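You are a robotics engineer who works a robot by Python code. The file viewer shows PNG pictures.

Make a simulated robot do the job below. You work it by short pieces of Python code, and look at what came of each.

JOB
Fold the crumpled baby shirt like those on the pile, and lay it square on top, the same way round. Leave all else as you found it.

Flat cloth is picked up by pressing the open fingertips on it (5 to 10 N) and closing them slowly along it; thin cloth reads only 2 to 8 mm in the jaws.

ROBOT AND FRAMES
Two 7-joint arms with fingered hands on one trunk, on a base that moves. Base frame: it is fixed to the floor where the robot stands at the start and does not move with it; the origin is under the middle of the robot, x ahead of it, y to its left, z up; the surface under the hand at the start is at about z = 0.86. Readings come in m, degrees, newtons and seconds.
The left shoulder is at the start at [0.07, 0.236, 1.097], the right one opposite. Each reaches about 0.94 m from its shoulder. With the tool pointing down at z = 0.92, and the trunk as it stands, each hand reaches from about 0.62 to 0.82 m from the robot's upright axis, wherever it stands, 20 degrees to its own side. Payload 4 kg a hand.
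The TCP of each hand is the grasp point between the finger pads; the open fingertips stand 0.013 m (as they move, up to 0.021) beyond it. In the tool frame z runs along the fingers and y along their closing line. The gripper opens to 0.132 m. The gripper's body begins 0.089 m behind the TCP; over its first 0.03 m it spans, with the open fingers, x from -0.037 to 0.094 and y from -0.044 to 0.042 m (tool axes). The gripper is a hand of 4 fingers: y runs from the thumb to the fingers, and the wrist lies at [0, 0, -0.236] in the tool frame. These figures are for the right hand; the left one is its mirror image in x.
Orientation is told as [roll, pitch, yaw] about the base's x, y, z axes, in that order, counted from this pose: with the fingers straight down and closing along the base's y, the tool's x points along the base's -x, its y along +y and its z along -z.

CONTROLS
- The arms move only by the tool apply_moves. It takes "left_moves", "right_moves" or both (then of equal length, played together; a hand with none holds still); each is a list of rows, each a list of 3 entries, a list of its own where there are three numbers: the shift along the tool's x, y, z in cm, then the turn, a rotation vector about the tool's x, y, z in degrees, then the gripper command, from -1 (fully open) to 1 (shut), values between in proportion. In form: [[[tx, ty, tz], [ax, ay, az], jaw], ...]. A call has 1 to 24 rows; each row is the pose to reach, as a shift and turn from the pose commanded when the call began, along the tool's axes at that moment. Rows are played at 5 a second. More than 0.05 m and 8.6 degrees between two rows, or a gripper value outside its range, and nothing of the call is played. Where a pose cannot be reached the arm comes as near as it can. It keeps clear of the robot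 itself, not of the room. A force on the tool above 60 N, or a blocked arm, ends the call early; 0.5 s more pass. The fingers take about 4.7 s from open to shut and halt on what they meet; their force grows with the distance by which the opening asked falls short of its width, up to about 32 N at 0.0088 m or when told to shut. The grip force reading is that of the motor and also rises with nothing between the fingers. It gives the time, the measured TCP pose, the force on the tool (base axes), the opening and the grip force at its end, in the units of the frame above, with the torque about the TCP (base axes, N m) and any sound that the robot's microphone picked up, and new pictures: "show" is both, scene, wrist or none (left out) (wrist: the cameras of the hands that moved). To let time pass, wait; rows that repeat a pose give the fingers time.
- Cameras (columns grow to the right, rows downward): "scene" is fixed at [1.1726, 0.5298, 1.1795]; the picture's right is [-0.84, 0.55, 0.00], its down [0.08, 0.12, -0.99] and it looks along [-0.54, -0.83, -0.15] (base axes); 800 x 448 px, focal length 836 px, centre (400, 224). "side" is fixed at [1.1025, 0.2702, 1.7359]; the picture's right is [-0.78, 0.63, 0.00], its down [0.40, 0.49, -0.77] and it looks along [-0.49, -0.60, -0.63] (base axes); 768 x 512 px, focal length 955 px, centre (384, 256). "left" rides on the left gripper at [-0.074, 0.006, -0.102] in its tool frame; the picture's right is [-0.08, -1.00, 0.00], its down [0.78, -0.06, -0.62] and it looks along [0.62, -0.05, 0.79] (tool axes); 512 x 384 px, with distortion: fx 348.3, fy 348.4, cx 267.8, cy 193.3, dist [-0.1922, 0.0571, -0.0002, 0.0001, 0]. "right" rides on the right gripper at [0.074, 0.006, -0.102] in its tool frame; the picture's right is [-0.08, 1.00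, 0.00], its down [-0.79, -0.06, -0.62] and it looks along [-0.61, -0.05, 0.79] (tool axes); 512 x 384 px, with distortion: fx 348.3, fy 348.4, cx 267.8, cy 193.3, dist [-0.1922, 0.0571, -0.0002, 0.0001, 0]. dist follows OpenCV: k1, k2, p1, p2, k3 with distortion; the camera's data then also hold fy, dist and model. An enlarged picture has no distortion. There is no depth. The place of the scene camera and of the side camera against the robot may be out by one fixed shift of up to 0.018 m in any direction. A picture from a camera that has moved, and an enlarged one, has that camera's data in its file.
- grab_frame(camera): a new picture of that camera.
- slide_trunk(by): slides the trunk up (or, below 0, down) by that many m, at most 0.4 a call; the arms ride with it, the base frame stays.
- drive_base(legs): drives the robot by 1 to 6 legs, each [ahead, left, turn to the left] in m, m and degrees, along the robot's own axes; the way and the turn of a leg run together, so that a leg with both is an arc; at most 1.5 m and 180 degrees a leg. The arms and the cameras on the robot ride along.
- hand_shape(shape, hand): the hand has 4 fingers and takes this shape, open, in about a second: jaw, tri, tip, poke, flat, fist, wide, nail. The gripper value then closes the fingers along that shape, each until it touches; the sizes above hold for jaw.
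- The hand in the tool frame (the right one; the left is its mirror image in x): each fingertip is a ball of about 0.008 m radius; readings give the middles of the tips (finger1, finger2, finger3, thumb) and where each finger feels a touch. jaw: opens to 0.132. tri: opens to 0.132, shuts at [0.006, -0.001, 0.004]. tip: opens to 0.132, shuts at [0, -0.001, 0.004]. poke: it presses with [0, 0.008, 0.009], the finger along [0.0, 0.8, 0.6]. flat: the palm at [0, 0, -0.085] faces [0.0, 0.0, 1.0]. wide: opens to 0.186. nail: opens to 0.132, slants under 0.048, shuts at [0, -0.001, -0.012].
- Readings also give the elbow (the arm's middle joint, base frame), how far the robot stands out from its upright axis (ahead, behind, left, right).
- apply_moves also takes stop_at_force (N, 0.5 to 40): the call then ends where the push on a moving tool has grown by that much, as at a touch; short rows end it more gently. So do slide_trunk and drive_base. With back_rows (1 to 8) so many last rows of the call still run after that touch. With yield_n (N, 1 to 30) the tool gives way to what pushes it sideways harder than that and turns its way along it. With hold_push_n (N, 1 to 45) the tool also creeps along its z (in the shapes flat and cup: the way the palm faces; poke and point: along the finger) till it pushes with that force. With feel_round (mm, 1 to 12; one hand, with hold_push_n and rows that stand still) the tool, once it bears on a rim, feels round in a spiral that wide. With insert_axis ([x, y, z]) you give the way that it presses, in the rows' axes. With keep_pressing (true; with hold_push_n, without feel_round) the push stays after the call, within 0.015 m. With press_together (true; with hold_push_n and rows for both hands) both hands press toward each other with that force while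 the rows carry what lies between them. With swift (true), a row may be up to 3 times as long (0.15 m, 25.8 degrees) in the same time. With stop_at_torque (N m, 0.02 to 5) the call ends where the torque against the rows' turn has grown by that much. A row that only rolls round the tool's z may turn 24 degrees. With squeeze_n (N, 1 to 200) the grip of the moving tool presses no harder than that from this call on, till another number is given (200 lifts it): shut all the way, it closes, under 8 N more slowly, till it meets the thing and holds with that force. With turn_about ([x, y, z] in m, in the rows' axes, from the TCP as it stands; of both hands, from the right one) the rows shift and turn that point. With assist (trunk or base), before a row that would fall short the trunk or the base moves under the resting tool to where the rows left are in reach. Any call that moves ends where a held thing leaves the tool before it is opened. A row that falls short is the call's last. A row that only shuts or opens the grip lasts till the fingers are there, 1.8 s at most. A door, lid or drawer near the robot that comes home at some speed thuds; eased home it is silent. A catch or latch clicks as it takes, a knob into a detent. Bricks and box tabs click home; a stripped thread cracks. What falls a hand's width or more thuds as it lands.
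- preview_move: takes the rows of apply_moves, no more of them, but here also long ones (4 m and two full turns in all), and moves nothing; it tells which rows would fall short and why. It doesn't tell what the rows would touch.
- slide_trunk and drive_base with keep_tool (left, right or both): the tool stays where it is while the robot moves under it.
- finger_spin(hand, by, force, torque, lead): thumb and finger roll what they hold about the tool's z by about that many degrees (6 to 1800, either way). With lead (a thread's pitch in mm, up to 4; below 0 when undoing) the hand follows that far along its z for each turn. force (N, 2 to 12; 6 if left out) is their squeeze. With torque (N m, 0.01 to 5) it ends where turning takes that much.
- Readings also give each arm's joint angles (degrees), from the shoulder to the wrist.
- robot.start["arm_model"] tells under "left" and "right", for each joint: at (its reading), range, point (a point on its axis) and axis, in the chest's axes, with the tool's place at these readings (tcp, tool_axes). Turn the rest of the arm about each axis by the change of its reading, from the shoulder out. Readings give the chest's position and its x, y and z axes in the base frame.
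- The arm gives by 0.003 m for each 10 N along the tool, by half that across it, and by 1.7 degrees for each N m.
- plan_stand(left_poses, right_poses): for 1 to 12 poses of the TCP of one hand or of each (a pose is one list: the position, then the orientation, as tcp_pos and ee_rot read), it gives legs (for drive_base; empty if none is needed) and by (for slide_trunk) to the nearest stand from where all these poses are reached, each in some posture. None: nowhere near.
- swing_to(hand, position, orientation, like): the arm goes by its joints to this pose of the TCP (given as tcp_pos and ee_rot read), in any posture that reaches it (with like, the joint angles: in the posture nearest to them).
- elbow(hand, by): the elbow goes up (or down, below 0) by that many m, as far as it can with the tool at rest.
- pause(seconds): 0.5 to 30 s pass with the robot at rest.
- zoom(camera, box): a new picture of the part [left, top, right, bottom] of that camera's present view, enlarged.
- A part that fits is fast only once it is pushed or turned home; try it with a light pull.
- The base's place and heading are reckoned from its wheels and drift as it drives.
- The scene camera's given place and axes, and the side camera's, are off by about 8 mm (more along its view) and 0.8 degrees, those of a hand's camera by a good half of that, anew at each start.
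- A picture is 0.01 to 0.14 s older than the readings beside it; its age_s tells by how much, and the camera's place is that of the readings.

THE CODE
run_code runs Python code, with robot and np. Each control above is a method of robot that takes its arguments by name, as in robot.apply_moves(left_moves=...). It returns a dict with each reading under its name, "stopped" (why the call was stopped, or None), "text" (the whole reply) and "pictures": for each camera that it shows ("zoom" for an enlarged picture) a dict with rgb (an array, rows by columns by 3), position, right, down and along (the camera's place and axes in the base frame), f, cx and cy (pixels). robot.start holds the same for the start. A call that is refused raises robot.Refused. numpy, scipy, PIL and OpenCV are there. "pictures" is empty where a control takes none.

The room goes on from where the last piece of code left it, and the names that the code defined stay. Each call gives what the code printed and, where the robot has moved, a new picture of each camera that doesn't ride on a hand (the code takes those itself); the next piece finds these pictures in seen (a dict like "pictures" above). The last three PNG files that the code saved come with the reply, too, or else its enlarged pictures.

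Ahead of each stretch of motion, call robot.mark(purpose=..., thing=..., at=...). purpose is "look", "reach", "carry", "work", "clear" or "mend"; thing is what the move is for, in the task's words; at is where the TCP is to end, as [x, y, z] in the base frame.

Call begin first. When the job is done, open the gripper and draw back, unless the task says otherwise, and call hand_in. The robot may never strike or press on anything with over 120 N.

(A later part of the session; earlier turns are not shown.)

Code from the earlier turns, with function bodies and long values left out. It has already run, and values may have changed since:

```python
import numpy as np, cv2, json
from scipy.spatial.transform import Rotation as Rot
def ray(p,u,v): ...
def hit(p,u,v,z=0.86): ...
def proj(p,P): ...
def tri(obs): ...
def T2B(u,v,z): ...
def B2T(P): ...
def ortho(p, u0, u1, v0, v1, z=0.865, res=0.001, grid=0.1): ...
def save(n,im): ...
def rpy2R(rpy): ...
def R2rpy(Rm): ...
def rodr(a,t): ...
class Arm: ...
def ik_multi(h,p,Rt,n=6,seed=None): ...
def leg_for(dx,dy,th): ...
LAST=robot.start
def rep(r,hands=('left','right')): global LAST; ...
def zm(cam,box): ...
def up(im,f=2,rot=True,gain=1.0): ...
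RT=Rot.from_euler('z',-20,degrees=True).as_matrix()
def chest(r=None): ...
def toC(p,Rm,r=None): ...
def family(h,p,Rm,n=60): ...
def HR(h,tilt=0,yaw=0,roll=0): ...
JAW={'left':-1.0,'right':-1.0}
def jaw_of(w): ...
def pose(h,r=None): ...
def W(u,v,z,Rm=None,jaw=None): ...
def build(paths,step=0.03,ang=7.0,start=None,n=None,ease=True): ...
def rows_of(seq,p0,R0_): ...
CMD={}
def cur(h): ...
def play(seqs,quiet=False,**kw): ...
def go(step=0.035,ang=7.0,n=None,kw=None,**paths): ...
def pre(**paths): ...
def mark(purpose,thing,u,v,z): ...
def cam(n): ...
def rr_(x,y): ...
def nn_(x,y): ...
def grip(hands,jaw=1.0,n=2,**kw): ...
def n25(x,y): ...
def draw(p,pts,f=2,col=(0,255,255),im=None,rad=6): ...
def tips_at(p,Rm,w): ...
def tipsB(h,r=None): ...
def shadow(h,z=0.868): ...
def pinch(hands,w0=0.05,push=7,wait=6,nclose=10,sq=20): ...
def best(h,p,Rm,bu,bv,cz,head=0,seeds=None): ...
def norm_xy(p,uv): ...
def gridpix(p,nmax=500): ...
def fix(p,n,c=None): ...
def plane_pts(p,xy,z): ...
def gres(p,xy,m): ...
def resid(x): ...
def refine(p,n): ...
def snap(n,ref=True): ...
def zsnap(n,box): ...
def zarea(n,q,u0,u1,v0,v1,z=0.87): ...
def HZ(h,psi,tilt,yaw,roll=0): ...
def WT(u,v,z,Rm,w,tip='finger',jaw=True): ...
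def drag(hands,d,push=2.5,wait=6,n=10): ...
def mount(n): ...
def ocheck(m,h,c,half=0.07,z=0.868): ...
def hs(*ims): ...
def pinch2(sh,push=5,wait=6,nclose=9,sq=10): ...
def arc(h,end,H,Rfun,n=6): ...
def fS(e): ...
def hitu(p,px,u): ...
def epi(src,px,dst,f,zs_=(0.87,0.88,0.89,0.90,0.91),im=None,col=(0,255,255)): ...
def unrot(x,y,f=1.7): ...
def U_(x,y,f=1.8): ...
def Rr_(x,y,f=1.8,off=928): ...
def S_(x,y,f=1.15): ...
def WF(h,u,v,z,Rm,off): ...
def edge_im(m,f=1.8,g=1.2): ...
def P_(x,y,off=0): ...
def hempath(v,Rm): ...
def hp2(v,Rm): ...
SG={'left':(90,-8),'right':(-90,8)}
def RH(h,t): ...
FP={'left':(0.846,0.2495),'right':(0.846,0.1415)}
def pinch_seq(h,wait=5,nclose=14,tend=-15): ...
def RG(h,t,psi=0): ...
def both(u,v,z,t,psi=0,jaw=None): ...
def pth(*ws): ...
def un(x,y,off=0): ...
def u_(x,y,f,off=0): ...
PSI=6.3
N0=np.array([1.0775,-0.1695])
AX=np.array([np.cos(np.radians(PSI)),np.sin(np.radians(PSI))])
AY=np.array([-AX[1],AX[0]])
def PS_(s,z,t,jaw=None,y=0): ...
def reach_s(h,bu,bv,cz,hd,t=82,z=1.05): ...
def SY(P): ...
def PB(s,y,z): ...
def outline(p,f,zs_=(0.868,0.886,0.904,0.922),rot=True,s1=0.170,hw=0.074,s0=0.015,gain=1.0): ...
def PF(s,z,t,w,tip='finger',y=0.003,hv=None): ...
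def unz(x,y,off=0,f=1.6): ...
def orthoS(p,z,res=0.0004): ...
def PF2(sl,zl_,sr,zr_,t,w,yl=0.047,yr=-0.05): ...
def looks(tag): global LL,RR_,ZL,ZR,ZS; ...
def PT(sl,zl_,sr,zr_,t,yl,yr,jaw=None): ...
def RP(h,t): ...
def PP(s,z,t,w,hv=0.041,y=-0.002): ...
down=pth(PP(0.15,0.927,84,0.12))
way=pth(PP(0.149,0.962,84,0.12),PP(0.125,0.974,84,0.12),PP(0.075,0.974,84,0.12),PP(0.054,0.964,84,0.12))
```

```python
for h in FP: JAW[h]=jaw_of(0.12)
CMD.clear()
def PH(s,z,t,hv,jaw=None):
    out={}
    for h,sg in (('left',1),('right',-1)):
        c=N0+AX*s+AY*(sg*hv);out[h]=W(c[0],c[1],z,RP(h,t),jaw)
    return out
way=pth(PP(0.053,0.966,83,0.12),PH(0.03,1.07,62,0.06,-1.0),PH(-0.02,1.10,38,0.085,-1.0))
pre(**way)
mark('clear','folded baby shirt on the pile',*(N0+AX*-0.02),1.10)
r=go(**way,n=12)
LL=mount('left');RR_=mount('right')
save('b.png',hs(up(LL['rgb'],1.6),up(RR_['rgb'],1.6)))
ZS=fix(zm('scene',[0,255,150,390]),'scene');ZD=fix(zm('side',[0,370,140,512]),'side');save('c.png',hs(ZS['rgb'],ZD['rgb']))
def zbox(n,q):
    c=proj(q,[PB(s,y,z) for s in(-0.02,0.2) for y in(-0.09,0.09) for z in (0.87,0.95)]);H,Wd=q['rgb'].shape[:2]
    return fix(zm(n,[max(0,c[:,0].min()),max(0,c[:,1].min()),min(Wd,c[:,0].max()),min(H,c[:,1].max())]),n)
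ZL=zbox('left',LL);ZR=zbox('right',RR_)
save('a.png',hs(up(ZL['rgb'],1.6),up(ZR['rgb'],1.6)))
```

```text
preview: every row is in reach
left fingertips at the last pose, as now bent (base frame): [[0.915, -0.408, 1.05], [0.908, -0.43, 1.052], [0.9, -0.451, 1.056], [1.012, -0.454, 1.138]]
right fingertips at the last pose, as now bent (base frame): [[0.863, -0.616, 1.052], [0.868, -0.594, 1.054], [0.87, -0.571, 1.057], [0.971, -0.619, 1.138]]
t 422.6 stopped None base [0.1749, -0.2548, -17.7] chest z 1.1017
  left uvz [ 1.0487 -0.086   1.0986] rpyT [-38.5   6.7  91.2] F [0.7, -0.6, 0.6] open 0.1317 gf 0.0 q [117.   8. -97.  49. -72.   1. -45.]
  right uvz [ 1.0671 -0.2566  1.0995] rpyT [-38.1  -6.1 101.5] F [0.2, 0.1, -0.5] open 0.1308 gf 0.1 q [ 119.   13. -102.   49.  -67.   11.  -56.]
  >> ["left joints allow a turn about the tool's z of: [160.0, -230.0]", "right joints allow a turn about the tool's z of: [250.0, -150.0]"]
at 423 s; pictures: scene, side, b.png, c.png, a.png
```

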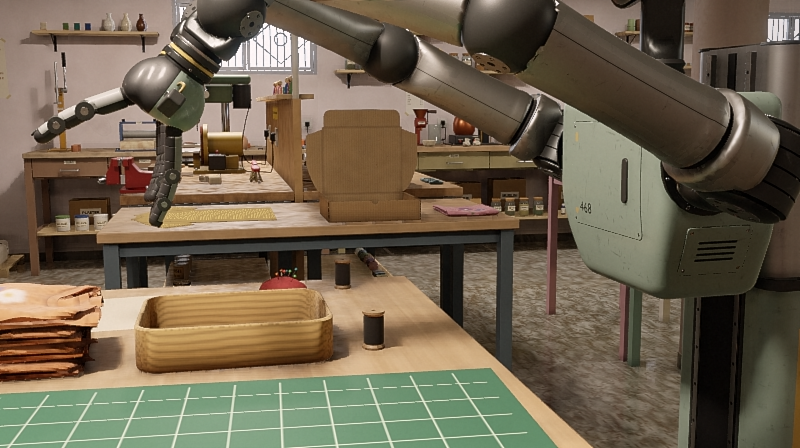

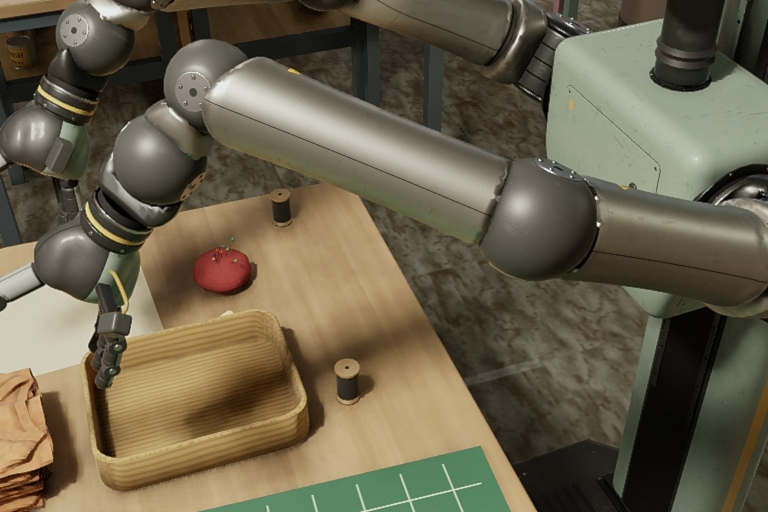

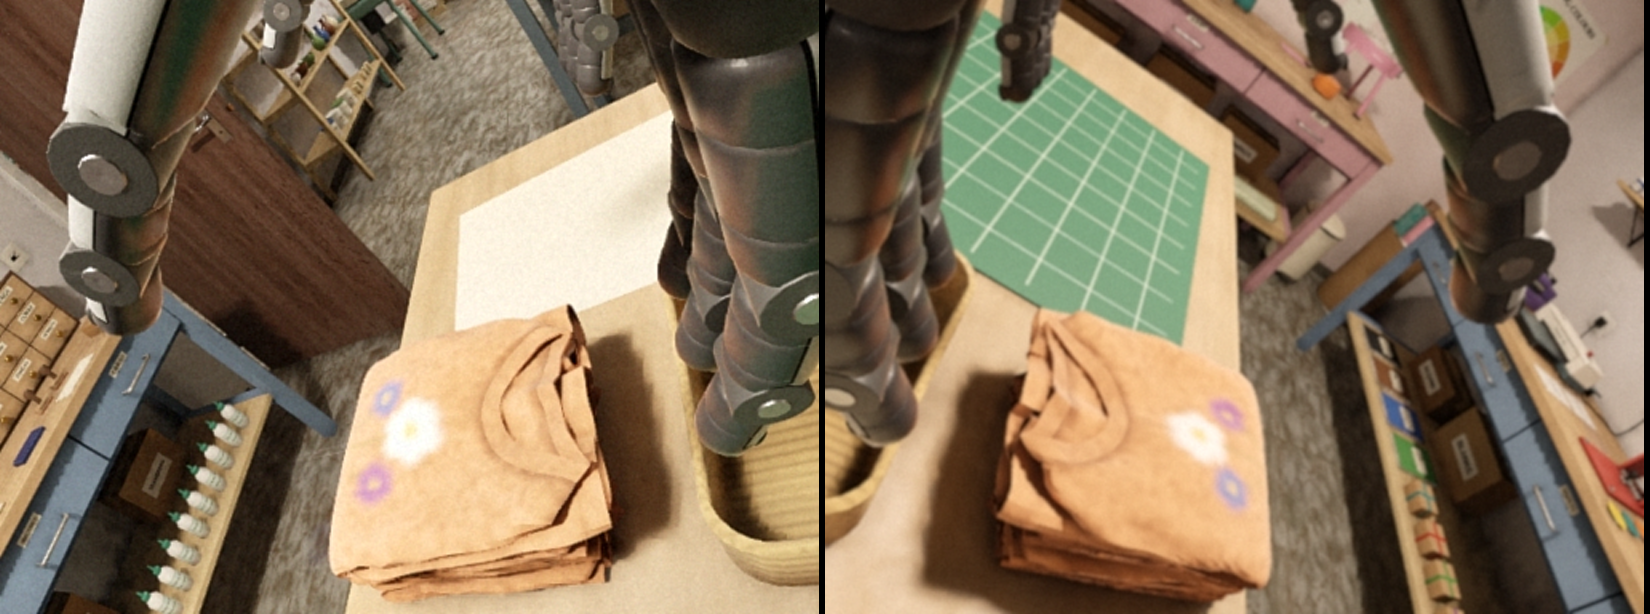

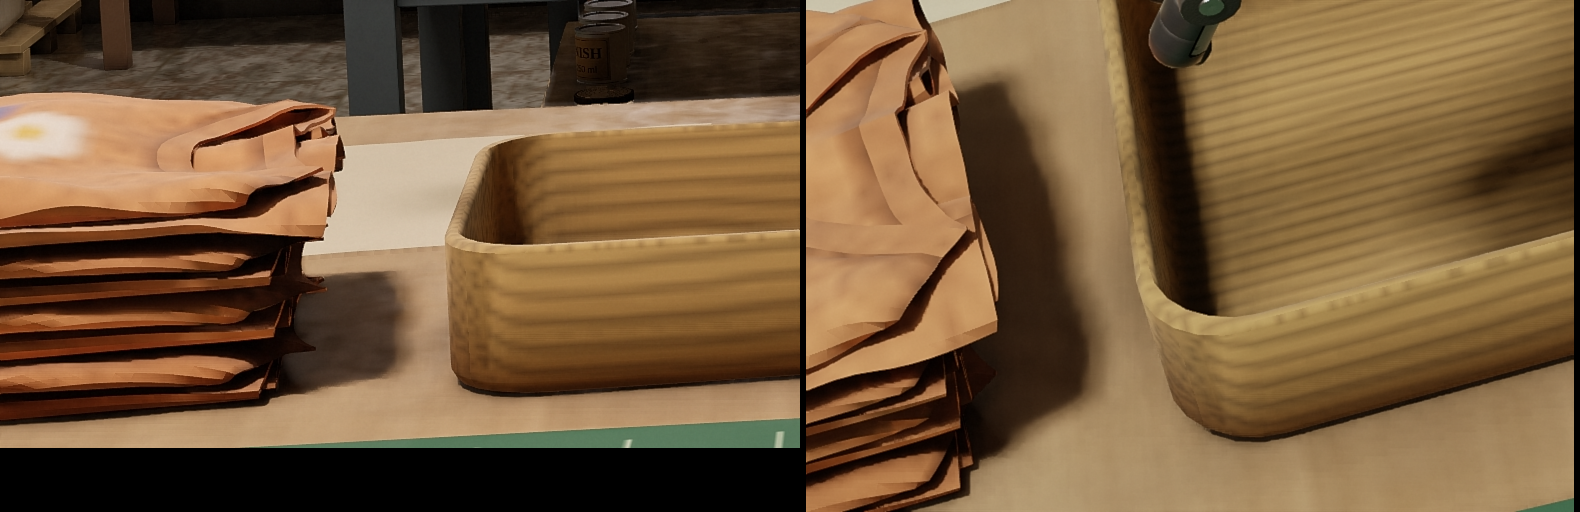

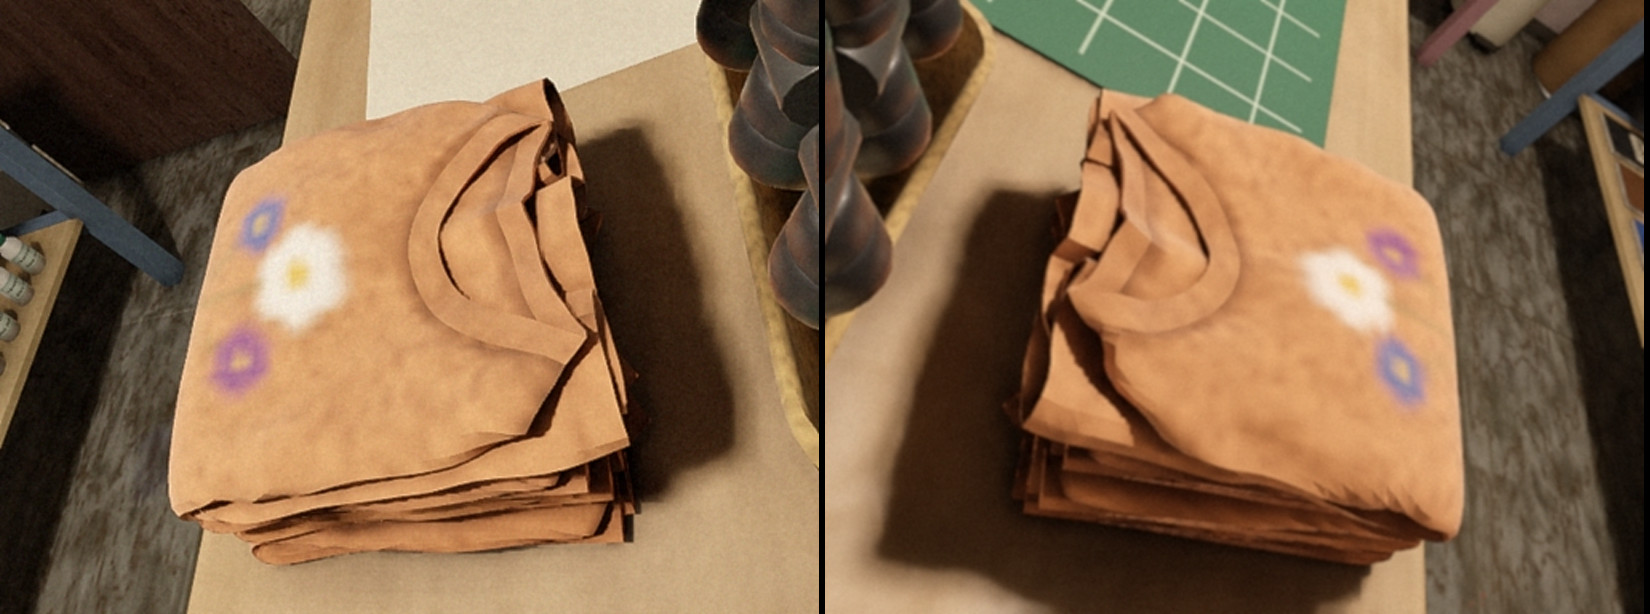

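```python
for nm,obs in (('white',[(ZL,*unz(297,275)),(ZR,*unz(1350,288,825)),(ZS,28,133)]),('purple',[(ZL,*unz(240,362)),(ZR,*unz(1394,253,825))]),('blue',[(ZL,*unz(261,224)),(ZR,*unz(1401,370,825))]),
    ('NL',[(ZL,*unz(587,333)),(ZR,*unz(1112,112,825))]),('NR',[(ZL,*unz(552,121)),(ZR,*unz(1068,291,825))]),('L hem corner',[(ZL,*unz(629,443)),(ZS,323,238),(ZD,998-806,328)]),('R hem corner',[(ZL,*unz(547,80)),(ZR,*unz(1024,425,825))])):
    X,e=tri(obs);print(nm,SY(X),np.round(e,4))
print('fold corners',SY(hit(ZL,*unz(180,517),0.925)),SY(hit(ZR,*unz(1455,538,825),0.925)))
print('bottom shirt fold corners',SY(hit(ZL,*unz(255,557),0.868)),SY(hit(ZR,*unz(1372,564,825),0.868)))
save('a.png',hs(orthoS(ZL,0.932),orthoS(ZR,0.932)))
print(LAST['left_opening'],LAST['right_opening'])
```

```text
white [ 0.0979 -0.0025  0.9478] [0.0023 0.0019 0.0021]
purple [0.1227 0.0245 0.9475] [0.0013 0.0013]
blue [ 0.115  -0.0324  0.9529] [0.0012 0.0012]
NL [-0.0042  0.0449  0.9418] [0.0014 0.0014]
NR [-0.0078 -0.0346  0.9454] [0.0016 0.0016]
L hem corner [-0.0034  0.0655  0.9152] [0.0007 0.0011 0.0017]
R hem corner [-0.0062 -0.0695  0.9308] [0.0002 0.0002]
fold corners [0.1618 0.0663 0.925 ] [ 0.1593 -0.0745  0.925 ]
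bottom shirt fold corners [0.1709 0.0621 0.868 ] [ 0.1649 -0.0665  0.868 ]
0.1317 0.1308
at 423 s; pictures: a.png
```

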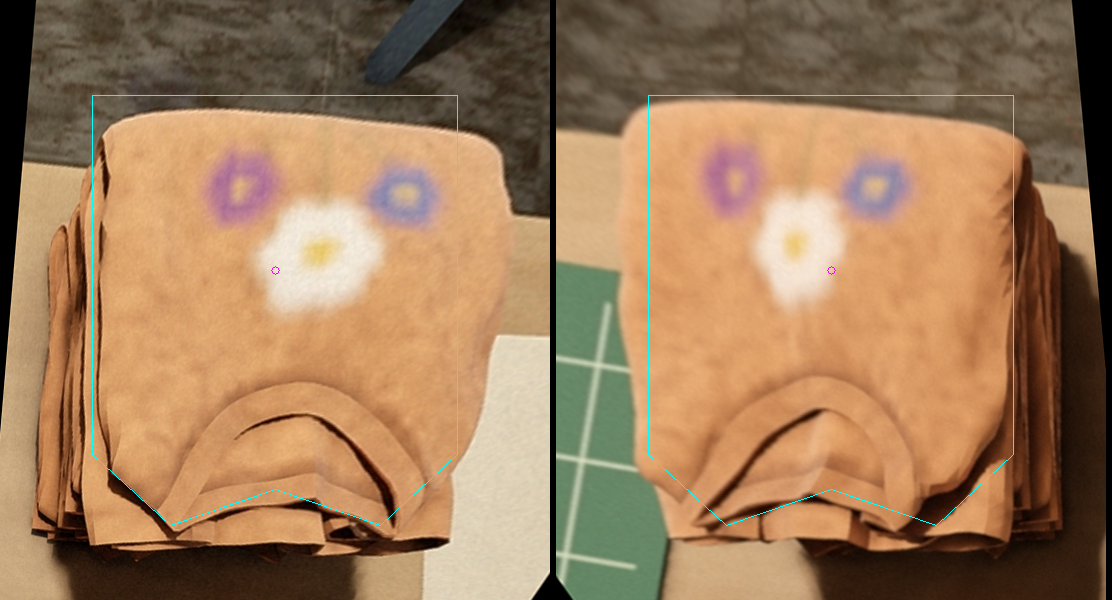

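Request:
hand_in()

```text
Handed in.
```

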